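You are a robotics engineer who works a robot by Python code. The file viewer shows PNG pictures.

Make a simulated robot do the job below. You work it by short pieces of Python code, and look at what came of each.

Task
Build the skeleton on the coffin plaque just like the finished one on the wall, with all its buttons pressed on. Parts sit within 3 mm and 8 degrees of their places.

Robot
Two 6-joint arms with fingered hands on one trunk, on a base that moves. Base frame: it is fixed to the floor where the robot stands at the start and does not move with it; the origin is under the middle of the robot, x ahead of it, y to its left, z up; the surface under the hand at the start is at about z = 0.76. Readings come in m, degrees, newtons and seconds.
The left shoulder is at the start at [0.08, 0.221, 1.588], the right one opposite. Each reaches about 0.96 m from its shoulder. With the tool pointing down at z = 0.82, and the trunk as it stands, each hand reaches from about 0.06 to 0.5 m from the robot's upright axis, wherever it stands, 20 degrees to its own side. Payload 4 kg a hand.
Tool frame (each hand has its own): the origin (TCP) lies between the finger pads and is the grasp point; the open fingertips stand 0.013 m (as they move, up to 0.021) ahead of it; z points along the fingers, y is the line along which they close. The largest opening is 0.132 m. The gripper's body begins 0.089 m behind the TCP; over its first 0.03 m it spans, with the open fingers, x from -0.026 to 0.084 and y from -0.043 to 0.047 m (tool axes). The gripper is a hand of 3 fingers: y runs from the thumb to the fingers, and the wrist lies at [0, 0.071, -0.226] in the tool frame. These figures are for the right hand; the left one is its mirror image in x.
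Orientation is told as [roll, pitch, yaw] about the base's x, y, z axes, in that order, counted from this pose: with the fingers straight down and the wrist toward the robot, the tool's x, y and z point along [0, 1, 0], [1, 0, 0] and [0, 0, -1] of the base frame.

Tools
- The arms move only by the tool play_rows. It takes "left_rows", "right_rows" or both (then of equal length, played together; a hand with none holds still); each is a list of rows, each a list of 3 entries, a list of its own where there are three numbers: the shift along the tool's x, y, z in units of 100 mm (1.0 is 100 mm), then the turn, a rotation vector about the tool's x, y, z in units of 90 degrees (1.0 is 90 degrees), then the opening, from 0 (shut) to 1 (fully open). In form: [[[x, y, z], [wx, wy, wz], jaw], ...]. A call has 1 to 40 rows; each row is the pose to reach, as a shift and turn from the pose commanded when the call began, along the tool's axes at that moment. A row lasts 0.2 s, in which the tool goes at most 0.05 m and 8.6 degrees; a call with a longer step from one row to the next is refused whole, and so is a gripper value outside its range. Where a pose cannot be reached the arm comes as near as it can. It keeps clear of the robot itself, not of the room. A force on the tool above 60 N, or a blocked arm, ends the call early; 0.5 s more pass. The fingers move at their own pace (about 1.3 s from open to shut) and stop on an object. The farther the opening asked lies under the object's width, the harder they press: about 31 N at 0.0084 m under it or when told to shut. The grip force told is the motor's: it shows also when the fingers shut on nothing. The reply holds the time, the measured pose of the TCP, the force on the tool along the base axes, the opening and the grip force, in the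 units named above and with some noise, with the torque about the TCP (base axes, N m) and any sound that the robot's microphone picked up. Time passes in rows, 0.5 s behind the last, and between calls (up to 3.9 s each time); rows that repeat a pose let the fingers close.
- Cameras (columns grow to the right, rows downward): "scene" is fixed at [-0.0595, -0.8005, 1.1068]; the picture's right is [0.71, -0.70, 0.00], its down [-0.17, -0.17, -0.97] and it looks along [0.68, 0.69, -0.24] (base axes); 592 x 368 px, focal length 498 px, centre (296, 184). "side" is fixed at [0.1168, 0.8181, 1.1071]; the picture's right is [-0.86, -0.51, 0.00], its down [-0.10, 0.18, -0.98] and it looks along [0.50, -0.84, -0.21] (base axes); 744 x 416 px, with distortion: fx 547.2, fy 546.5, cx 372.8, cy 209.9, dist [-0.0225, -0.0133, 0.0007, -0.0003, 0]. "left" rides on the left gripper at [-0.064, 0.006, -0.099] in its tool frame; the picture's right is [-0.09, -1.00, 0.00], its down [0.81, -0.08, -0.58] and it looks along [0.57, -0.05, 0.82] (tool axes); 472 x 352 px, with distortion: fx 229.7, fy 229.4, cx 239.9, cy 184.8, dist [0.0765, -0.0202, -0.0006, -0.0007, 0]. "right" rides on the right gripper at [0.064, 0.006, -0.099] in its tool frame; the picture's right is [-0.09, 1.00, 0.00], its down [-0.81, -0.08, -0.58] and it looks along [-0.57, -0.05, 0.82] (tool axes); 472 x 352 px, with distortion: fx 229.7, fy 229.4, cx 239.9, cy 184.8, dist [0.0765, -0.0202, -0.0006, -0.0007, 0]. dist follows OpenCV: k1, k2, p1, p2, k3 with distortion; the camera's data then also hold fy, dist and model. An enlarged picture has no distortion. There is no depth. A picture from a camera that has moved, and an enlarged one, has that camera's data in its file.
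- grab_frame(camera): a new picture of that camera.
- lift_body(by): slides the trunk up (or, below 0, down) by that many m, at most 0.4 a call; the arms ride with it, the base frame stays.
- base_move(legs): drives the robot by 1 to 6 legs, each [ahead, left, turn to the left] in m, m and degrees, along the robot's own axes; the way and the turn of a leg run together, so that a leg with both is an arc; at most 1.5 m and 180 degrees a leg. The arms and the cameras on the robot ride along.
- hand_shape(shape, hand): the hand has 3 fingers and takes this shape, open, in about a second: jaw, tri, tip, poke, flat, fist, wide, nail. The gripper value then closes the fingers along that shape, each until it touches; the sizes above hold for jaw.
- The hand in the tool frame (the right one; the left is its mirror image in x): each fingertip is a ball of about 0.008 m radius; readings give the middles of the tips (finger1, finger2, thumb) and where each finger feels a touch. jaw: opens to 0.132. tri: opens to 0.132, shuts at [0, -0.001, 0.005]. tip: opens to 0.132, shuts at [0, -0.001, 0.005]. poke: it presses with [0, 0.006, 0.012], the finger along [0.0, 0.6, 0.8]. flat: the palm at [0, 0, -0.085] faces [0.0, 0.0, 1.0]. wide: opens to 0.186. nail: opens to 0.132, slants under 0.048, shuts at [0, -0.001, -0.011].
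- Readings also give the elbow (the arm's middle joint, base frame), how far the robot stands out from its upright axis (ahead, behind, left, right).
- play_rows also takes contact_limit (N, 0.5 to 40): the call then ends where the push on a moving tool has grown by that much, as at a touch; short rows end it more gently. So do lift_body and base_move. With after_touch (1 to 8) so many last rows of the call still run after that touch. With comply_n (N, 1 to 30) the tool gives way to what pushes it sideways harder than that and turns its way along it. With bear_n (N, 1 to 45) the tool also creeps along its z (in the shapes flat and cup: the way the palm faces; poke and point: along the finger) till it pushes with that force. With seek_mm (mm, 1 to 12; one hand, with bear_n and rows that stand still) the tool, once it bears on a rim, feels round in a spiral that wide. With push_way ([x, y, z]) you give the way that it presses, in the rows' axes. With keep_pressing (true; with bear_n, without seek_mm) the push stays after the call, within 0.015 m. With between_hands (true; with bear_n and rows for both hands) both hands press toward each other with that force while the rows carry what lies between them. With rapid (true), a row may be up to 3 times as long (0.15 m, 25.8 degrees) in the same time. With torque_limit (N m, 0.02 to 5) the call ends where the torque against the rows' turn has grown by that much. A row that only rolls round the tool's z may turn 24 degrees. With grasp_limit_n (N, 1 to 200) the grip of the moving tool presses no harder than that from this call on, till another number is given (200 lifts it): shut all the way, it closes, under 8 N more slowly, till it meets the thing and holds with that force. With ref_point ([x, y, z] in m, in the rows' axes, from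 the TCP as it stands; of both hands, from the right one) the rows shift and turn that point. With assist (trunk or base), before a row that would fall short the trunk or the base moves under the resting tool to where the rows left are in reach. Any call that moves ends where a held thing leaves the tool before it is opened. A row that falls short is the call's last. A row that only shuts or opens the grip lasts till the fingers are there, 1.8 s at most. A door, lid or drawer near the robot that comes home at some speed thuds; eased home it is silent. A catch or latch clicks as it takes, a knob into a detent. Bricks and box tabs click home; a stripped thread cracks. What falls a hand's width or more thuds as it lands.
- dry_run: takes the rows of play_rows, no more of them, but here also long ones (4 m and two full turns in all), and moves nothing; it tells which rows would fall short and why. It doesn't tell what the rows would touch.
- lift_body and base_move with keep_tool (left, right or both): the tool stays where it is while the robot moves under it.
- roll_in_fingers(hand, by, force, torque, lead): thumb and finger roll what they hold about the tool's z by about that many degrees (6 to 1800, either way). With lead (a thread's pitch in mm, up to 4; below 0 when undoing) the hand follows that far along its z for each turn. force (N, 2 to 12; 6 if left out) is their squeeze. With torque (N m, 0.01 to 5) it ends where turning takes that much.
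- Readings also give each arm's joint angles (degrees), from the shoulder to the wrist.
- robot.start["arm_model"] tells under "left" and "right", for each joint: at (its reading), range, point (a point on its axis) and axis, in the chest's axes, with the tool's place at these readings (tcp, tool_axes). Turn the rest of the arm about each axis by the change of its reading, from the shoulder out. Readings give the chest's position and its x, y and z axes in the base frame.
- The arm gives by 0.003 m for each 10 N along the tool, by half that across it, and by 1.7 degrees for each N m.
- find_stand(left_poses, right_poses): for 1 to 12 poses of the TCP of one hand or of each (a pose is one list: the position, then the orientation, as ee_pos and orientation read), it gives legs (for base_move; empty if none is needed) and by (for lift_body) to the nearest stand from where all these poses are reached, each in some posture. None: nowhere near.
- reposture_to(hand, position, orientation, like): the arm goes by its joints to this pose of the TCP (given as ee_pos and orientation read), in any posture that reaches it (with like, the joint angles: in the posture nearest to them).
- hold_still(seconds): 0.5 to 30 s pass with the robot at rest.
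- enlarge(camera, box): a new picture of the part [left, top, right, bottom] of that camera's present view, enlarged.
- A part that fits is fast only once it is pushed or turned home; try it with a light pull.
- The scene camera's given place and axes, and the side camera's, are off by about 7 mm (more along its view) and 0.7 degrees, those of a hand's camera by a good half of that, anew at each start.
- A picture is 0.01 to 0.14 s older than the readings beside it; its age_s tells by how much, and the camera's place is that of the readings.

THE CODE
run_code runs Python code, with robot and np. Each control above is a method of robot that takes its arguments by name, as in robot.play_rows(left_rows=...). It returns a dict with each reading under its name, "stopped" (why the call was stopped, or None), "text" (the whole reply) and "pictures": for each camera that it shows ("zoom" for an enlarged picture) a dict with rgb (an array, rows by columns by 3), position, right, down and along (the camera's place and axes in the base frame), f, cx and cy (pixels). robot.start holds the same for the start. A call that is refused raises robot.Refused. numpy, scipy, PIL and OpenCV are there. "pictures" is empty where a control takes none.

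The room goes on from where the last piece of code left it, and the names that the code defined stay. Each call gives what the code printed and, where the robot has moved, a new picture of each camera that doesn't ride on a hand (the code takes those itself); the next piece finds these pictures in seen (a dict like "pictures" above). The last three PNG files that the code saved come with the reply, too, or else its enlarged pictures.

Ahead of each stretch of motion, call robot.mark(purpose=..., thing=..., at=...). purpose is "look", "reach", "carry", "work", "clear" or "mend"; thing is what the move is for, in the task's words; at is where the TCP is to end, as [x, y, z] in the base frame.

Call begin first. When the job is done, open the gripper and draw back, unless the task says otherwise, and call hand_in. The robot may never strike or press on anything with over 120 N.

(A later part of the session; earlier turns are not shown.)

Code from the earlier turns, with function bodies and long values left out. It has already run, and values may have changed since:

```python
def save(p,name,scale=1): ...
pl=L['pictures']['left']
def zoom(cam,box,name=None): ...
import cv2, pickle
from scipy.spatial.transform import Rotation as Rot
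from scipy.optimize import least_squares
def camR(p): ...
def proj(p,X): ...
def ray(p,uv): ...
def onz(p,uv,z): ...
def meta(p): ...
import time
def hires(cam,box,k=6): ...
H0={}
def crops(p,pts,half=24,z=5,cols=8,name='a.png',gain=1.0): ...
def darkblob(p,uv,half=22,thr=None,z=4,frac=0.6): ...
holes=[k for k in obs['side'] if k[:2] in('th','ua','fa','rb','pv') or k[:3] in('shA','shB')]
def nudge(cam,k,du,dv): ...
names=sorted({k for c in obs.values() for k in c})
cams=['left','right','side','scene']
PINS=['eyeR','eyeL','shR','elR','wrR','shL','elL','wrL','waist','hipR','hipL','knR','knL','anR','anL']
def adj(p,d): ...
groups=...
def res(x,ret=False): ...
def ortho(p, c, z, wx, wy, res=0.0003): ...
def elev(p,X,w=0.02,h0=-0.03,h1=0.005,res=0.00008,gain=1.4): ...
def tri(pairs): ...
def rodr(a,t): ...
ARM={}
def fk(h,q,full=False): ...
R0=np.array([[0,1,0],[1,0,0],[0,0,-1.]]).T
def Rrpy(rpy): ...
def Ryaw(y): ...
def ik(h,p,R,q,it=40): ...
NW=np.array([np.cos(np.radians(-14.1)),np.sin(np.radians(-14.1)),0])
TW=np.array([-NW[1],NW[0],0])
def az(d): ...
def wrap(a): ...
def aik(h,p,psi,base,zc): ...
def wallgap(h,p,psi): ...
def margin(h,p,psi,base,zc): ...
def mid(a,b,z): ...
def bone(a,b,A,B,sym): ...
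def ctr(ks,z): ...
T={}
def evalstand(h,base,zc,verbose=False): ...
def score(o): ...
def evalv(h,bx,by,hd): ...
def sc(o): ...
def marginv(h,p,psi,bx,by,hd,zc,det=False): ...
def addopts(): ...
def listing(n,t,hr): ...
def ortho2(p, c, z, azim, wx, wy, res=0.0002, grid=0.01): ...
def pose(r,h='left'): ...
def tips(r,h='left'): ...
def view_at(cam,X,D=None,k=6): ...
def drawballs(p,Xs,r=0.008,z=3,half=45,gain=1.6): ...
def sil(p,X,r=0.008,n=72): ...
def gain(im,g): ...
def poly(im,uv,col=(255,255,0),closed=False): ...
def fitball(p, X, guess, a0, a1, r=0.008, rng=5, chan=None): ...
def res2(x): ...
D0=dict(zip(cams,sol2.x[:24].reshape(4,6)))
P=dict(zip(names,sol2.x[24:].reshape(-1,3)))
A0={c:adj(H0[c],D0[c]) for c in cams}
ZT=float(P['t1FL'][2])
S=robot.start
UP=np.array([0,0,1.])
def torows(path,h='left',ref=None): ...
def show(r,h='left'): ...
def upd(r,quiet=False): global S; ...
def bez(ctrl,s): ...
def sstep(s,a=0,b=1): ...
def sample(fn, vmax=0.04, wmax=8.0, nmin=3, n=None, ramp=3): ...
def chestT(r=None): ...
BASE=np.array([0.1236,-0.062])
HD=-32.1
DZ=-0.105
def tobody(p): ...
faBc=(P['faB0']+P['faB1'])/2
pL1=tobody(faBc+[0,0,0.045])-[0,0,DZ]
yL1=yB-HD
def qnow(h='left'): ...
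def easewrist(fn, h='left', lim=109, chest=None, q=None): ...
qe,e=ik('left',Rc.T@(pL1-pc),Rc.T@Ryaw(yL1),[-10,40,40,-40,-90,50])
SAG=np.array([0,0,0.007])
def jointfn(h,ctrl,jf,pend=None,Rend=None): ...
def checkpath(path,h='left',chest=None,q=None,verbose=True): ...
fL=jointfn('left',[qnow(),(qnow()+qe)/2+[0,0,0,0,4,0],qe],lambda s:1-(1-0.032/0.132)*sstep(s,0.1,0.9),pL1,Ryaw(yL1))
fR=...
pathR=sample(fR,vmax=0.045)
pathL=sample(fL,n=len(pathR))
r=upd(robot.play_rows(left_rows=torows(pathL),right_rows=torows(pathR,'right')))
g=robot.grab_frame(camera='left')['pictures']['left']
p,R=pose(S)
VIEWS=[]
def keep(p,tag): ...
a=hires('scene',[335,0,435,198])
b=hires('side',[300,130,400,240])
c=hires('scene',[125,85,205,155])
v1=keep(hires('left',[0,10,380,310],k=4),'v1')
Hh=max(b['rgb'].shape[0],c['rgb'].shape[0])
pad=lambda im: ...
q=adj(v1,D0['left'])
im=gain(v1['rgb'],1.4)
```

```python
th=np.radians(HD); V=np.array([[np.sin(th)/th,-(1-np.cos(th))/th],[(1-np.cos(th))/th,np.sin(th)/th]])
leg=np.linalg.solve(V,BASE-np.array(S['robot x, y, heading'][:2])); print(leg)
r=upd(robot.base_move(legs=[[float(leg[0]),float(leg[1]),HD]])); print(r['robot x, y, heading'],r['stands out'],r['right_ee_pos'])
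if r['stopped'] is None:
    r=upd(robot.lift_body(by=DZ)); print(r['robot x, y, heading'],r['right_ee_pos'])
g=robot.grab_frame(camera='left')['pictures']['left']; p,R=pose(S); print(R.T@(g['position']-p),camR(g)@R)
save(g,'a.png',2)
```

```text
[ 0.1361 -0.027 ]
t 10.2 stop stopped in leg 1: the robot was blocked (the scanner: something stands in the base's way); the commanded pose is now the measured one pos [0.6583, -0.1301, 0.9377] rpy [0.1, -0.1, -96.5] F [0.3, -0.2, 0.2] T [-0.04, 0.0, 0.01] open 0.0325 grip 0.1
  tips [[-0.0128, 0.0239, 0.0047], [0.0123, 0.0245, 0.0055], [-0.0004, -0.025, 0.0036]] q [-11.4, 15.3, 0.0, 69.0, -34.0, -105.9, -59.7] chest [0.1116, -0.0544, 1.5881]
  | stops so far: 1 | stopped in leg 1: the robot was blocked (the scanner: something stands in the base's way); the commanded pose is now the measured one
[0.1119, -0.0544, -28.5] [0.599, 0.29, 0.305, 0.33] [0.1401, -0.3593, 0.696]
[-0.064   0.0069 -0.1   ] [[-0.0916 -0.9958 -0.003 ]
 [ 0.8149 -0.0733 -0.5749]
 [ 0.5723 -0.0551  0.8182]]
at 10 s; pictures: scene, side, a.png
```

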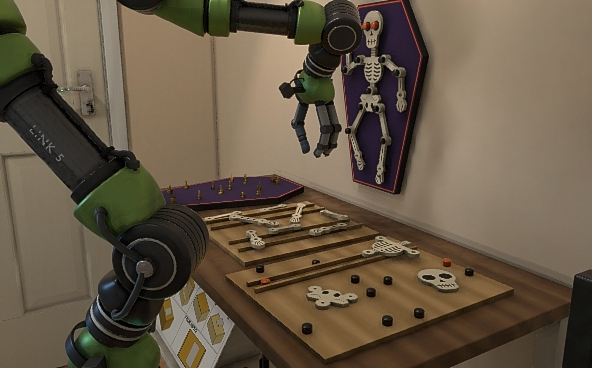

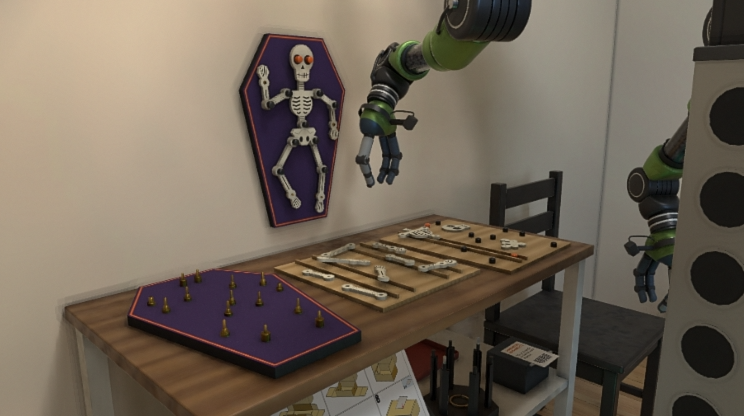

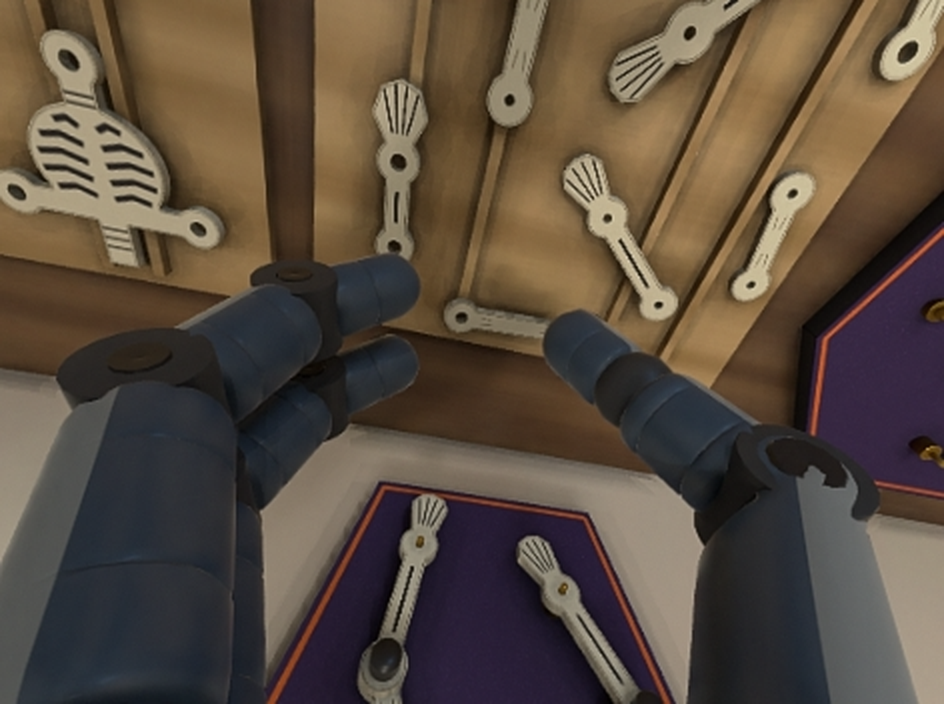

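```python
v2=keep(hires('left',[0,0,472,200],k=4),'v2'); save(v2,'a.png')
def buildT():
    global T
    T={}
    def mid2(a,b,z): m=(P[a]+P[b])/2; m[2]=z; return m
    for n,s,ds,sym in (('th',('thA','thB'),(('hipL','knL'),('hipR','knR')),1),('ua',('uaA','uaB'),(('shL','elL'),('shR','elR')),1),('fa',('faA','faB'),(('elL','wrL'),('elR','wrR')),0),('sh',('shA','shB'),(('knL','anL'),('knR','anR')),0)):
        for a in s:
            for A,B in ds: T[a,A]=bone(a+'0',a+'1',A,B,sym)
    T['rb',0]=[(ctr(['rbA','rbB','rbW'],0.785),az(P['rbA']-P['rbB'])+s,ctr(['shL','shR','waist'],0.79),az(P['shL']-P['shR'])+s) for s in (0,180)]
    addopts()
buildT()
bx,by,hd=S['robot x, y, heading']; b=np.array([bx,by,0]); listing(b@NW,b@TW,hd+14.1)
```

```text
STAND [ 0.1119 -0.0544  0.    ] -28.5
('thA', 'hipL') 0 m 17.6 zc 1.55 (np.float64(1.35), np.float64(1.55)) yaw 85 -139 rel 79 -163 D 0.616 0.638 q6 80 33 wall 202 245
('thA', 'hipL') 3 m 17.6 zc 1.55 (np.float64(1.375), np.float64(1.55)) yaw -95 -139 rel -74 -163 D 0.619 0.638 q6 83 33 wall 225 245
('thA', 'hipR') 0 m 29.4 zc 1.55 (np.float64(1.35), np.float64(1.55)) yaw 85 -84 rel 79 -90 D 0.616 0.642 q6 80 75 wall 202 220
('thA', 'hipR') 1 m 22.7 zc 1.55 (np.float64(1.425), np.float64(1.55)) yaw 85 96 rel 79 69 D 0.616 0.657 q6 80 86 wall 202 213
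('thA', 'hipR') 2 m 22.7 zc 1.55 (np.float64(1.425), np.float64(1.55)) yaw -95 96 rel -74 69 D 0.619 0.657 q6 83 86 wall 225 213
('thA', 'hipR') 3 m 26.4 zc 1.55 (np.float64(1.375), np.float64(1.55)) yaw -95 -84 rel -74 -90 D 0.619 0.642 q6 83 75 wall 225 220
('thB', 'hipL') 0 m 11.1 zc 1.525 (np.float64(1.3), np.float64(1.55)) yaw 165 -139 rel -168 -163 D 0.674 0.618 q6 30 37 wall 34 245
('thB', 'hipR') 0 m 11.1 zc 1.525 (np.float64(1.325), np.float64(1.55)) yaw 165 -84 rel -168 -90 D 0.674 0.622 q6 30 78 wall 34 220
('thB', 'hipR') 1 m 11.1 zc 1.525 (np.float64(1.425), np.float64(1.55)) yaw 165 96 rel -168 69 D 0.674 0.637 q6 30 90 wall 34 213
('uaA', 'shL') 0 m 8.1 zc 1.525 (np.float64(1.4), np.float64(1.55)) yaw 85 -169 rel 85 170 D 0.661 0.684 q6 77 29 wall 77 125
('uaA', 'shL') 3 m 8.1 zc 1.525 (np.float64(1.4), np.float64(1.55)) yaw -95 -169 rel -75 170 D 0.669 0.684 q6 83 29 wall 100 125
('uaA', 'shR') 0 m 5.1 zc 1.5 (np.float64(1.475), np.float64(1.5)) yaw 85 -44 rel 85 -44 D 0.642 0.706 q6 81 96 wall 77 60
('uaA', 'shR') 1 m 31.4 zc 1.525 (np.float64(1.325), np.float64(1.55)) yaw 85 136 rel 85 122 D 0.661 0.662 q6 77 55 wall 77 121
('uaA', 'shR') 2 m 25.6 zc 1.525 (np.float64(1.375), np.float64(1.55)) yaw -95 136 rel -75 122 D 0.669 0.662 q6 83 55 wall 100 121
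('uaA', 'shR') 3 m 5.1 zc 1.5 (np.float64(1.475), np.float64(1.5)) yaw -95 -44 rel -75 -44 D 0.65 0.706 q6 87 96 wall 100 60
('uaB', 'shL') 0 m 8.1 zc 1.525 (np.float64(1.4), np.float64(1.55)) yaw 75 -169 rel 99 170 D 0.627 0.684 q6 71 29 wall 138 125
('uaB', 'shL') 3 m 8.1 zc 1.525 (np.float64(1.45), np.float64(1.55)) yaw -105 -169 rel -61 170 D 0.655 0.684 q6 92 29 wall 174 125
('uaB', 'shR') 0 m 5.1 zc 1.5 (np.float64(1.475), np.float64(1.5)) yaw 75 -44 rel 99 -44 D 0.607 0.706 q6 74 96 wall 138 60
('uaB', 'shR') 1 m 35.5 zc 1.5 (np.float64(1.25), np.float64(1.55)) yaw 75 136 rel 99 122 D 0.607 0.643 q6 74 59 wall 138 121
('uaB', 'shR') 2 m 20.3 zc 1.55 (np.float64(1.45), np.float64(1.55)) yaw -105 136 rel -61 122 D 0.675 0.681 q6 87 51 wall 174 121
('uaB', 'shR') 3 m 5.1 zc 1.5 (np.float64(1.475), np.float64(1.5)) yaw -105 -44 rel -61 -44 D 0.635 0.706 q6 96 96 wall 174 60
('faA', 'elL') 1 m 13.1 zc 1.475 (np.float64(1.2), np.float64(1.5)) yaw 151 -99 rel -164 -114 D 0.525 0.693 q6 42 61 wall 253 103
('faA', 'elR') 1 m 17.2 zc 1.525 (np.float64(1.425), np.float64(1.55)) yaw 151 81 rel -164 67 D 0.569 0.677 q6 34 88 wall 253 122
('faB', 'elL') 1 m 32.1 zc 1.425 (np.float64(1.2), np.float64(1.5)) yaw 80 -99 rel 108 -114 D 0.61 0.662 q6 77 70 wall 52 103
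('faB', 'elR') 0 m 12.2 zc 1.475 (np.float64(1.425), np.float64(1.5)) yaw -100 -99 rel -57 -95 D 0.688 0.617 q6 95 81 wall 82 111
('faB', 'elR') 1 m 20.0 zc 1.525 (np.float64(1.425), np.float64(1.55)) yaw 80 81 rel 108 67 D 0.682 0.677 q6 61 88 wall 52 122
('shA', 'knL') 0 m 11.7 zc 1.55 (np.float64(1.5), np.float64(1.55)) yaw 34 -74 rel 46 -96 D 0.65 0.648 q6 96 70 wall 163 261
('shA', 'knL') 1 m 20.6 zc 1.55 (np.float64(1.45), np.float64(1.55)) yaw -146 106 rel -113 64 D 0.61 0.671 q6 59 87 wall 215 271
('shA', 'knR') 0 m 11.7 zc 1.55 (np.float64(1.5), np.float64(1.55)) yaw 34 -112 rel 46 -122 D 0.65 0.593 q6 96 54 wall 163 314
('shA', 'knR') 1 m 6.5 zc 1.55 (np.float64(1.55), np.float64(1.55)) yaw -146 68 rel -113 39 D 0.61 0.642 q6 59 102 wall 215 274
('shB', 'knL') 0 m 4.1 zc 1.5 (np.float64(1.5), np.float64(1.5)) yaw -54 -74 rel -30 -96 D 0.7 0.608 q6 101 77 wall 32 261
('shB', 'knL') 1 m 20.6 zc 1.55 (np.float64(1.45), np.float64(1.55)) yaw 126 106 rel 139 64 D 0.663 0.671 q6 41 87 wall 75 271
('shB', 'knR') 0 m 4.1 zc 1.5 (np.float64(1.5), np.float64(1.5)) yaw -54 -112 rel -30 -122 D 0.7 0.549 q6 101 61 wall 32 314
('shB', 'knR') 1 m 6.5 zc 1.55 (np.float64(1.55), np.float64(1.55)) yaw 126 68 rel 139 39 D 0.663 0.642 q6 41 102 wall 75 274
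('rb', 0) 0 m 9.4 zc 1.475 (np.float64(1.425), np.float64(1.475)) yaw 77 76 rel 120 56 D 0.696 0.699 q6 55 94 wall 72 96
('pv', 0) 1 m 22.4 zc 1.45 (np.float64(1.3), np.float64(1.5)) yaw 19 166 rel 82 142 D 0.664 0.566 q6 87 58 wall 238 204
('sk', 0) 0 m 3.9 zc 1.375 (np.float64(1.35), np.float64(1.375)) yaw 147 76 rel -152 60 D 0.677 0.699 q6 51 101 wall 120 4
('sk', 0) 2 m 7.9 zc 1.325 (np.float64(1.275), np.float64(1.4)) yaw 167 96 rel -130 79 D 0.665 0.655 q6 67 101 wall 120 8
at 10 s; pictures: a.png
```

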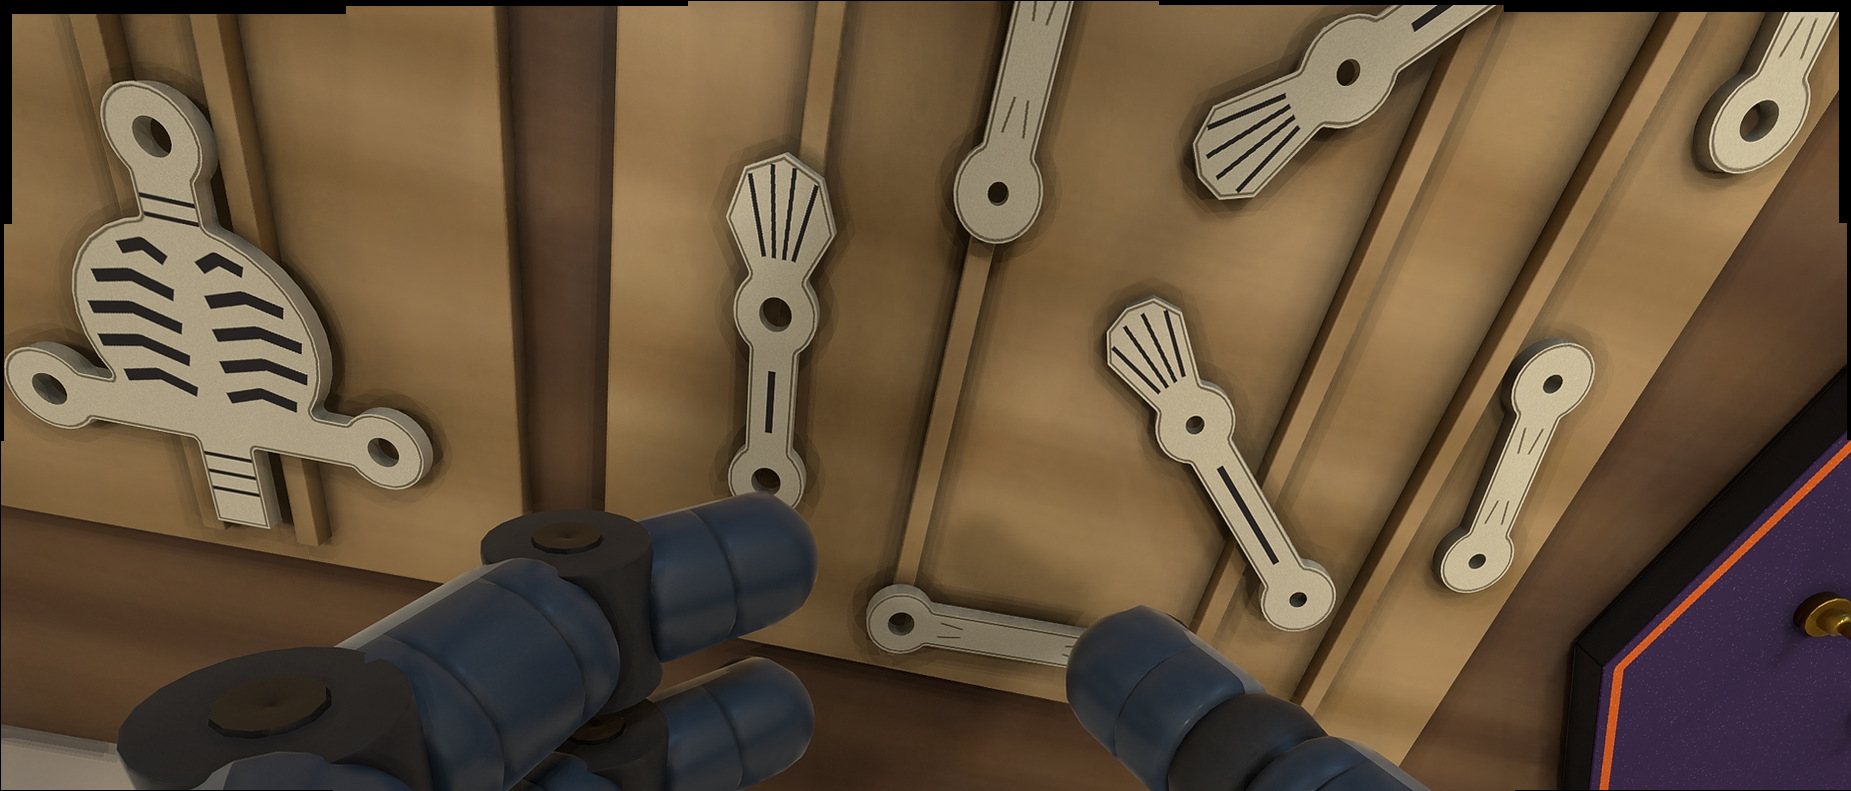

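```python
from scipy.ndimage import map_coordinates, gaussian_filter
def basis(n):
    n=np.asarray(n,float); n=n/np.linalg.norm(n); a=np.cross([0,1.,0],n); a/=np.linalg.norm(a); return a,np.cross(n,a)
def patch(p,X,n=UP,half=0.014,res=0.0001):
    a,b=basis(n); t=np.arange(-half,half+res/2,res)
    G=X+t[None,:,None]*a+t[:,None,None]*b
    uv=proj(p,G).astype(np.float32)
    return cv2.remap(p['rgb'],uv[...,0],uv[...,1],cv2.INTER_CUBIC),a,b
def circfit(p,X,r,n=UP,sign=1,search=0.003,feat='lum',res=0.0001,dr=0.0003,cap=40,extra=()):
    # sign=+1: brighter outside; returns 3D centre on the plane, share of the rim seen, patch
    half=max([r]+[e[0] for e in extra])+search+0.001
    im,a,b=patch(p,X,n,half,res); f=im.astype(np.float32)
    g=f.mean(-1) if feat=='lum' else (f[...,0]+f[...,1])/2-f[...,2] if feat=='brass' else feat(f)
    g=gaussian_filter(g,1.0); c0=half/res; t=np.linspace(0,2*np.pi,90,endpoint=False); cs,sn=np.cos(t),np.sin(t)
    def ring(cx,cy,rr): return map_coordinates(g,[cy[...,None]+rr/res*sn,cx[...,None]+rr/res*cs],order=1,mode='nearest')
    def sco(cx,cy):
        v=np.tanh(np.maximum(sign*(ring(cx,cy,r+dr)-ring(cx,cy,r-dr)),0)/cap).mean(-1)
        for rr,sg in extra: v=v+np.tanh(np.maximum(sg*(ring(cx,cy,rr+dr)-ring(cx,cy,rr-dr)),0)/cap).mean(-1)
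        return v
    o=np.arange(-search,search+1e-9,0.0002)/res; cx,cy=np.meshgrid(c0+o,c0+o); s=sco(cx,cy); i=np.unravel_index(s.argmax(),s.shape); cx,cy=cx[i],cy[i]
    rr=r
    for it in range(2):
        rs=rr+np.arange(-0.0006,0.00061,0.00005)
        pr=np.array([ring(np.array(cx),np.array(cy),x) for x in rs]); d=sign*np.gradient(pr,axis=0); k=d.argmax(0); w=d.max(0)
        w2=np.clip(d-0.5*w,0,None); re=(w2*rs[:,None]).sum(0)/np.maximum(w2.sum(0),1e-9)
        ok=(k>1)&(k<len(rs)-2)&(w>0.3*np.percentile(w,80))
        if ok.sum()<12: break
        A=np.c_[cs,sn,np.ones_like(cs)][ok]; y=(re[ok]-r)/res; ww=np.ones(len(y))
        for _ in range(6):
            x=np.linalg.lstsq(np.vstack([A*ww[:,None],[0,0,1.5]]),np.r_[y*ww,0],rcond=None)[0]; ww=1/np.sqrt(1+((A@x-y)/0.8)**2)
        cx+=x[0]; cy+=x[1]; rr=r+x[2]*res
    q=float((np.abs(A@x-y)<1.2).sum()/len(t)) if ok.sum()>=12 else 0
    vis=gain(im,1.3); cv2.circle(vis,(int(round(cx*16)),int(round(cy*16))),int(round(rr/res*16)),(255,0,0),1,cv2.LINE_AA,4)
    return dict(X=X+(cx-c0)*res*a+(cy-c0)*res*b,q=q,r=rr,vis=vis,s=float(s.max()))
def sheet(items,name,size=170,cols=10):
    ims=[]
    for lab,v in items:
        v=cv2.resize(v,(size,size),interpolation=cv2.INTER_AREA); cv2.putText(v,lab,(2,12),0,0.42,(0,255,255),1,cv2.LINE_AA); ims.append(v)
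    cols=min(cols,len(ims))
    while len(ims)%cols: ims.append(np.zeros_like(ims[0]))
    save(np.vstack([np.hstack(ims[i:i+cols]) for i in range(0,len(ims),cols)]),name)
def inview(p,X,m=25):
    if (X-p['position'])@p['along']<0.02: return False
    u,v=proj(p,X); h,w=p['rgb'].shape[:2]; return m<u<w-m and m<v<h-m
def hrad(k): return 0.0041 if k[:2] in('th','fa','rb') else 0.0025
def hnorm(k):
    if k[-1] in '01':
        d=P[k[:-1]+'1']-P[k[:-1]+'0']; d/=np.linalg.norm(d); n=UP-d*d[2]; return n/np.linalg.norm(n)
    return UP
ZTIP=float(P['waist'][2])
def pedz(k): return ZTIP-(0.0128 if k[:2] in('an','ey') else 0.0192)
v0=dict(H0['left']); v0['tag']='v0'; v0['S']={k:v for k,v in robot.start.items() if k!='pictures'}; VIEWS.insert(0,v0)
HOLES=[k for k in holes]
def detect(v,D,hs,ps,qmin=0.55,search=0.002):
    q=adj(v,D); o={}; items=[]
    for k in hs:
        if inview(q,P[k]):
            c=circfit(q,P[k],hrad(k),hnorm(k),1,search)
            if c['q']>qmin and c['s']>0.5: o[k]=proj(q,c['X']); items.append((f"{k} {c['q']:.2f} r{c['r']*1000:.2f}",c['vis']))
    for k in ps:
        X=np.r_[P[k][:2],pedz(k)]
        if inview(q,X):
            c=circfit(q,X,0.0065,UP,-1,search,'brass',cap=20)
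            if c['q']>qmin*0.8 and c['s']>0.35: o['p_'+k]=proj(q,c['X']); items.append((f"{k} {c['q']:.2f} r{c['r']*1000:.2f}",c['vis']))
    return o,items
items=[]
for v in VIEWS:
    v['obs'],it=detect(v,D0['left'],HOLES,PINS); items+=it; print(v['tag'],list(v['obs']))
sheet(items,'a.png')
```

```text
v0 ['thA0', 'p_eyeR', 'p_eyeL', 'p_shR', 'p_elR', 'p_wrR', 'p_shL', 'p_elL', 'p_wrL', 'p_waist', 'p_hipR', 'p_hipL', 'p_knR', 'p_knL', 'p_anR', 'p_anL']
v1 ['thA0', 'thA1', 'uaA0', 'shA0', 'p_shR', 'p_elL', 'p_wrL', 'p_waist', 'p_hipR', 'p_hipL', 'p_knR', 'p_knL', 'p_anR']
v2 ['thA1', 'uaA0', 'uaA1', 'uaB1', 'thB0', 'shA1', 'shB0', 'shB1', 'faB0', 'faB1', 'rbW', 'rbA', 'rbB']
at 10 s; pictures: a.png
```

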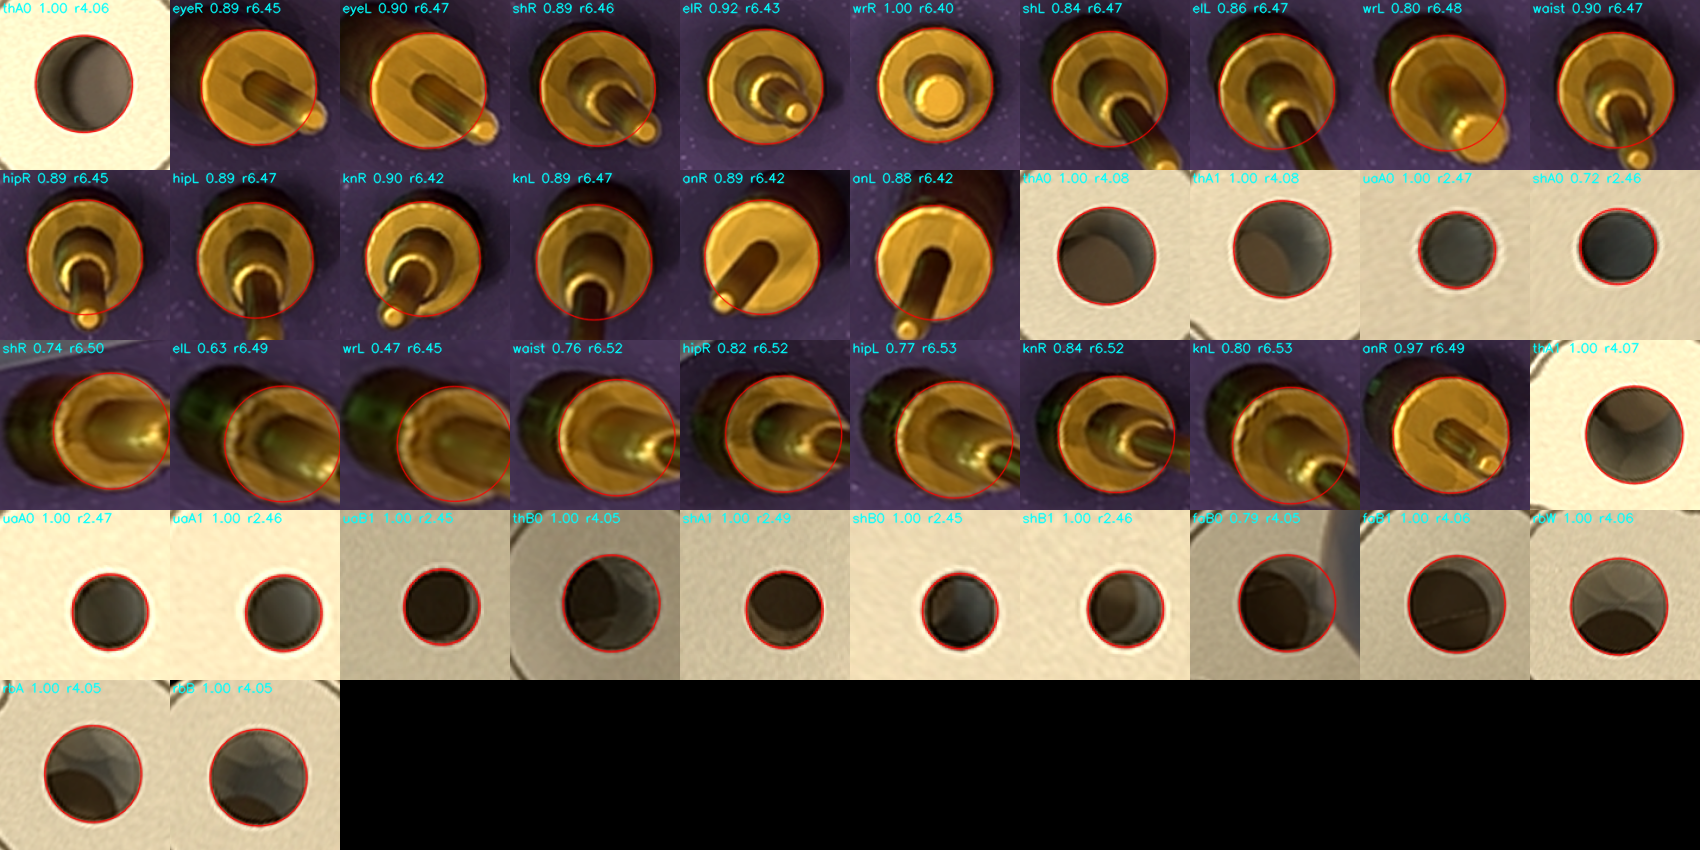

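```python
PED=dict(lo=0.0192,hi=0.0128)
def pedz(k): return ZTIP-(PED['hi'] if k[:2] in('an','ey') else PED['lo'])
def BA(sp=0.0005,sr=0.002,verbose=True):
    global D0,P,A0,ZTIP,ZT
    vs=[v for v in VIEWS if v.get('obs')]; nv=len(vs); npt=len(names)
    def unpack(x): return x[:24].reshape(4,6),x[24:24+3*npt].reshape(-1,3),x[24+3*npt:26+3*npt],x[26+3*npt:].reshape(-1,6)
    pre=[]
    for v in vs:
        ks=list(v['obs']); pre.append((np.array([names.index(k.replace('p_','')) for k in ks]),np.array([-1 if not k.startswith('p_') else int(k[2:4] in('an','ey')) for k in ks]),np.array([v['obs'][k] for k in ks]),{a:b for a,b in v.items() if a in('position','right','down','along','f','cx','cy')}))
    gi=[names.index(k) for k in groups[0]]
    def f(x,ret=False):
        D,X,ph,E=unpack(x); r=[res2(x[:24+3*npt])]; rep=[]; zt=X[gi,2].mean()
        for (idx,ty,uv,m),e in zip(pre,E):
            Y=X[idx].copy(); Y[ty>=0,2]=zt-ph[ty[ty>=0]]
            d=proj(adj(m,D[0]+e),Y)-uv; rep.append(d); r+=[d.ravel()/0.5,e[:3]/sp,e[3:]/sr]
        return rep if ret else np.concatenate(r)
    x0=np.r_[np.concatenate([D0[c] for c in cams]),np.concatenate([P[k] for k in names]),PED['lo'],PED['hi'],np.concatenate([v.get('E',np.zeros(6)) for v in vs])]
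    s=least_squares(f,x0,loss='soft_l1',f_scale=2,x_scale=0.001,max_nfev=25)
    D,X,ph,E=unpack(s.x); D0=dict(zip(cams,D)); P=dict(zip(names,X)); PED.update(lo=ph[0],hi=ph[1]); ZTIP=float(X[gi,2].mean()); ZT=float(P['t1FL'][2])
    A0={c:adj(H0[c],D0[c]) for c in cams}
    for v,e,d in zip(vs,E,f(s.x,True)):
        v['E']=e
        if verbose: print(v['tag'],len(d),'rms px %.2f'%np.sqrt((d**2).sum(1).mean()),'dpos mm',np.round(e[:3]*1000,2),'drot deg',np.round(np.degrees(e[3:]),3))
    if verbose:
        for c in cams: print(c,D0[c][:3]*1000,np.degrees(D0[c][3:]))
        print('tip',ZTIP,'ped',PED,'tray',ZT,'flat top',P['thA0'][2],'rail top',P['faB0'][2],'plaque',P['cFL'][2])
t0=time.time(); BA(); print(time.time()-t0)
for v in VIEWS:
    q=adj(v,D0['left']); p,R=pose(v['S']); print(R.T@(q['position']-p)*1000)
```

```text
v0 16 rms px 0.18 dpos mm [ 0.04 -0.02 -0.04] drot deg [ 0.011  0.021 -0.021]
v1 13 rms px 0.19 dpos mm [-0.35 -0.41  1.15] drot deg [-0.021  0.023 -0.016]
v2 13 rms px 0.10 dpos mm [-0.06 -0.18 -0.14] drot deg [-0.131  0.038  0.125]
left [0.1574 1.6222 3.3995] [0.2506 0.1321 0.1493]
right [-1.4286 -0.9218  0.5357] [ 0.0124 -0.2613  0.0894]
side [  1.2114   1.2848 -10.3205] [ 0.2107 -0.4185 -0.0454]
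scene [3.3223 4.1083 6.4658] [-0.0775 -0.0063 -0.1367]
tip 0.8019799834690693 ped {'lo': np.float64(0.01793781887389866), 'hi': np.float64(0.011656594440972879)} tray 0.7695325732560022 flat top 0.7758824705987771 rail top 0.783871031948891 plaque 0.7784675818401133
11.735372543334961
[-62.2464   5.8386 -98.9522]
[-60.6563   4.7542 -99.0684]
[-60.7259   6.4168 -98.1515]
at 10 s; pictures: none, as the robot has not moved
```

```python
MAXO=0.132
def play(path,quiet=False,ref=None,**kw):
    return upd(robot.play_rows(left_rows=torows(path,ref=ref),**kw),quiet)
def yawof(R): return az(R[:,1])
def lin(p0,R0_,j0,p1,R1,j1):
    w=Rot.from_matrix(R1@R0_.T).as_rotvec()
    return lambda s:(p0+(p1-p0)*s,Rot.from_rotvec(w*s).as_matrix()@R0_,j0+(j1-j0)*s)
faBc=(P['faB0']+P['faB1'])/2; yB=wrap(az(P['faB1']-P['faB0'])+90)
robot.mark(purpose='reach',thing='forearm bone',at=[float(faBc[0]),float(faBc[1]),0.787])
upd(robot.lift_body(by=-0.11))
JAW=0.032/MAXO
if S['stopped'] is None:
    p0,Rr=pose(S); tgt=np.r_[faBc[:2],0.810]
    path=sample(lin(p0,Rr,JAW,tgt,Ryaw(yB),JAW),vmax=0.025); checkpath(path); play(path)
    v=keep(hires('left',[110,20,370,260],k=4),'v3')
    v['obs'],it=detect(v,D0['left'],HOLES,[],search=0.003); print(list(v['obs'])); save(gain(v['rgb'],1.3),'a.png')
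```

```text
t 12.2 stop None pos [0.6581, -0.1302, 0.8279] rpy [0.1, -0.1, -96.5] F [-1.0, 0.2, 0.5] T [0.01, 0.01, -0.02] open 0.0325 grip 0.0
  tips [[-0.0128, 0.0239, 0.0047], [0.0123, 0.0245, 0.0055], [-0.0004, -0.025, 0.0036]] q [-11.3, 15.2, 0.0, 69.1, -34.0, -105.9, -59.9] chest [0.1129, -0.0546, 1.477]
  | stops so far: 1
rows 5 ikerr 0.0000 margins [ 92.  82.  53. 130.   9. 112.] maxstep [1. 3. 5. 0. 2. 1.] end [ -15.   23.   55.  -33. -101.  -57.]
t 13.5 stop None pos [0.6696, -0.1771, 0.8092] rpy [-0.2, 0.2, -100.0] F [0.7, 0.5, -0.8] T [-0.01, 0.0, -0.01] open 0.0325 grip 0.0
  tips [[-0.0128, 0.0239, 0.0047], [0.0123, 0.0245, 0.0055], [-0.0004, -0.025, 0.0036]] q [-14.9, 23.3, 0.0, 53.8, -33.2, -100.2, -55.9] chest [0.1132, -0.0545, 1.4782]
  | left joints allow a turn about the tool's z of: [110.0, -240.0] | stops so far: 1
['thB0', 'faB0', 'faB1']
at 13 s; pictures: scene, side, a.png
```

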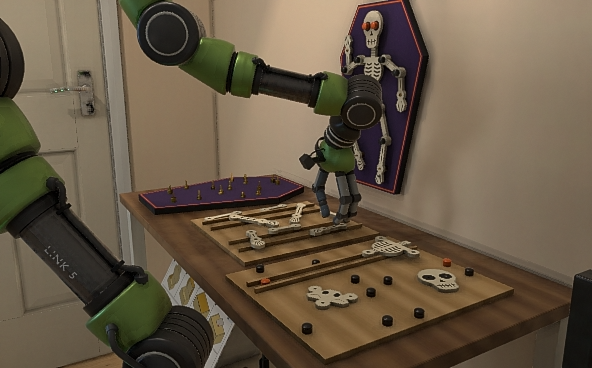

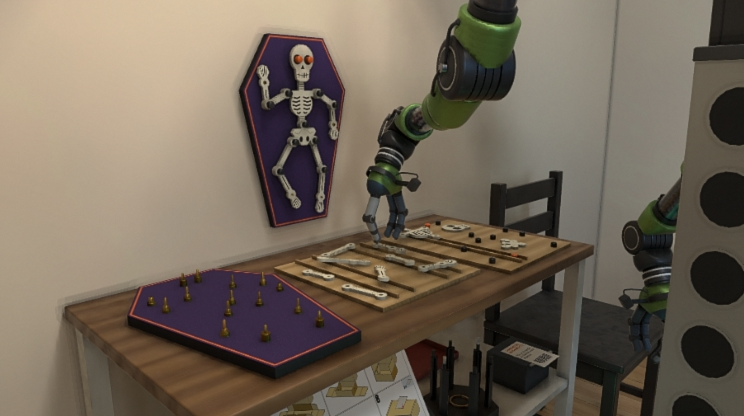

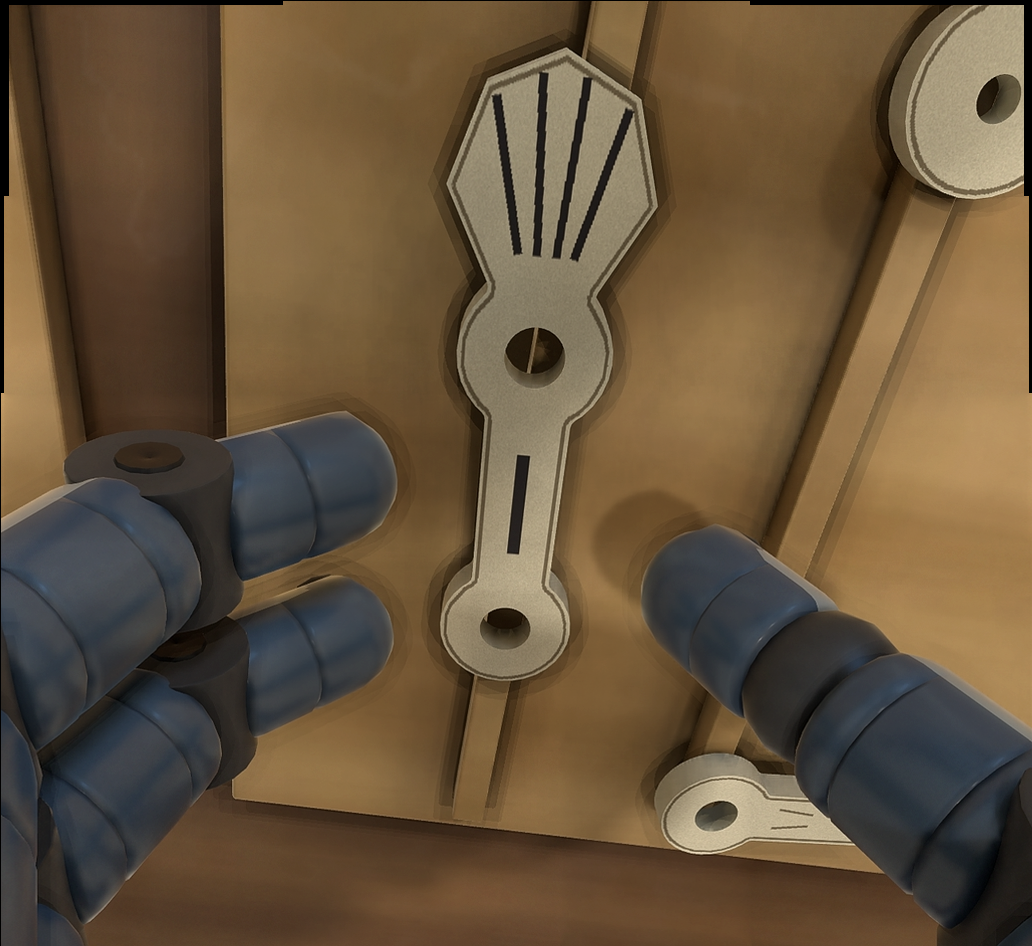

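```python
RCT=(Rot.from_rotvec(D0['left'][3:]).as_matrix()@camR(pl))@Ryaw(0)   # camera axes in tool axes
CT=np.array([-0.0615,0.0057,-0.0988])
def locate(v,pts,sp=0.0008,sr=0.0015,verbose=True):
    # pts: list of (X,uv); returns camera with refined pose
    X=np.array([a for a,b in pts]); uv=np.array([b for a,b in pts]); m={a:b for a,b in v.items() if a!='rgb'}
    sg=0.6*v['f']/930
    f=lambda e:np.r_[(proj(adj(m,D0['left']+e),X)-uv).ravel()/sg,e[:3]/sp,e[3:]/sr]
    s=least_squares(f,np.zeros(6),loss='soft_l1',f_scale=2,x_scale=0.001); q=adj(v,D0['left']+s.x)
    if verbose: print('locate n',len(X),'dpos',np.round(s.x[:3]*1000,2),'drot',np.round(np.degrees(s.x[3:]),2),'res px',np.round(np.linalg.norm(proj(q,X)-uv,axis=1),1))
    return q
def ptof(k): return np.r_[P[k[2:]][:2],pedz(k[2:])] if k.startswith('p_') else P[k]
def toolof(q):
    R=camR(q).T@RCT; return q['position']-R@CT,R
c=circfit(adj(v,D0['left']),P['uaB1'],0.0025); v['obs']['uaB1']=proj(adj(v,D0['left']),c['X']); print(c['q'])
q=locate(v,[(ptof(k),uv) for k,uv in v['obs'].items()]); pt,Rt=toolof(q); print(pt,Rot.from_matrix(Rt@R0.T).as_euler('xyz',degrees=True),pose(S)[0])
TP=pt+np.array(S['left_fingertips'])@Rt.T
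im=gain(v['rgb'],1.4)
for X in TP: poly(im,sil(q,X))
save(im[380:760,200:860],'a.png',2)
ims=[drawballs(view_at(cam,TP.mean(0)),TP,half=45,gain=1.8) for cam in ('side','scene')]; save(np.hstack(ims),'b.png')
```

```text
1.0
locate n 4 dpos [ 1.   -1.24 -1.15] drot [-0.07 -0.04  0.03] res px [0.3 0.1 0.2 0.2]
[ 0.6683 -0.1767  0.8082] [  -0.303     0.2565 -100.1484] [ 0.6696 -0.1771  0.8092]
at 13 s; pictures: a.png, b.png
```

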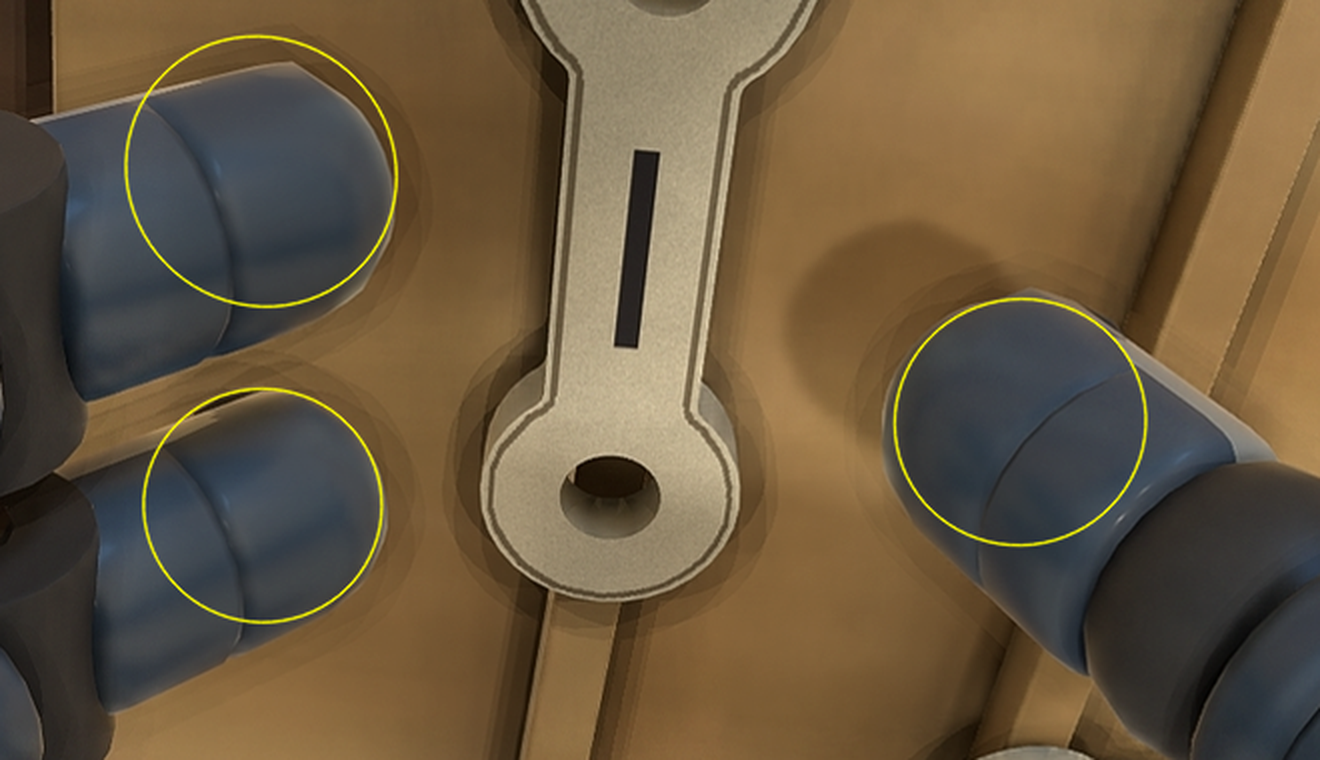

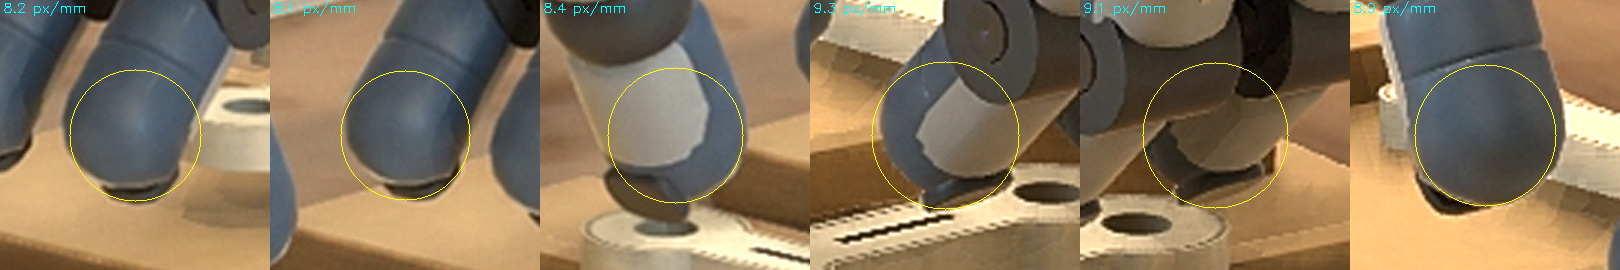

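```python
tgt=np.r_[faBc[:2],0.7868]; Rg=Ryaw(yB)
def descend(ref,tgt,Rg,j0,j1=None,step=0.005,lead=0.5):
    p0,Rr=ref; j1=j0 if j1 is None else j1; w=Rot.from_matrix(Rg@Rr.T).as_rotvec(); ax=-Rg[:,2]; d=(p0-tgt)@ax; lat=p0-tgt-d*ax
    n=max(3,int(np.ceil(abs(d)/step))); out=[]
    for s in np.arange(1,n+1)/n:
        u=min(1,s/lead); out.append((tgt+ax*d*(1-s)+lat*(1-u),Rot.from_rotvec(w*u).as_matrix()@Rr,j0+(j1-j0)*u))
    return out
play(descend((pt,Rt),tgt,Rg,JAW),ref=(pt,Rt),contact_limit=4)
def grip(j=0.0,n=10,rows=1,**kw):
    return upd(robot.play_rows(left_rows=[[[0,0,0],[0,0,0],j]]*rows,grasp_limit_n=n,**kw))
if S['stopped'] is None: grip(0.0,10)
v=hires('left',[150,20,340,240],k=3); save(gain(v['rgb'],1.3),'a.png',1.5)
ims=[gain(view_at(cam,tgt)['rgb'],1.5)[:360] for cam in ('side','scene')]; save(np.hstack(ims),'b.png',1.3)
```

```text
t 14.9 stop None pos [0.6672, -0.1768, 0.7889] rpy [0.2, 0.0, -100.6] F [0.5, -0.2, 0.1] T [0.0, 0.0, -0.02] open 0.0325 grip 0.1
  tips [[-0.0128, 0.0239, 0.0047], [0.0123, 0.0245, 0.0055], [-0.0004, -0.025, 0.0036]] q [-15.0, 24.4, 0.0, 48.5, -33.0, -96.0, -53.7] chest [0.1133, -0.0545, 1.4782]
  | left joints allow a turn about the tool's z of: [110.0, -240.0] | stops so far: 1
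t 16.5 stop None pos [0.6673, -0.1768, 0.7888] rpy [0.2, 0.0, -100.6] F [-0.5, 0.0, 0.3] T [-0.04, 0.01, 0.02] open 0.01 grip 9.5
  tips [[-0.0118, 0.0144, 0.0045], [0.0123, 0.0135, 0.0049], [0.0003, -0.0107, 0.0032]] q [-15.0, 24.4, 0.0, 48.4, -33.0, -95.9, -53.7] chest [0.1133, -0.0544, 1.4781]
  | left_mean force: [0.05, 0.09, 0.18] | left_touch: [[-0.0138, 0.0082, 0.0061], [0.0136, 0.0087, 0.0059], [0.0005, -0.0043, 0.0051]] | right_mean force: [-0.15, 0.11, 0.1] | left joints allow a turn about the tool's z of: [110.0, -240.0] | stops so far: 1
at 17 s; pictures: scene, side, a.png, b.png
```

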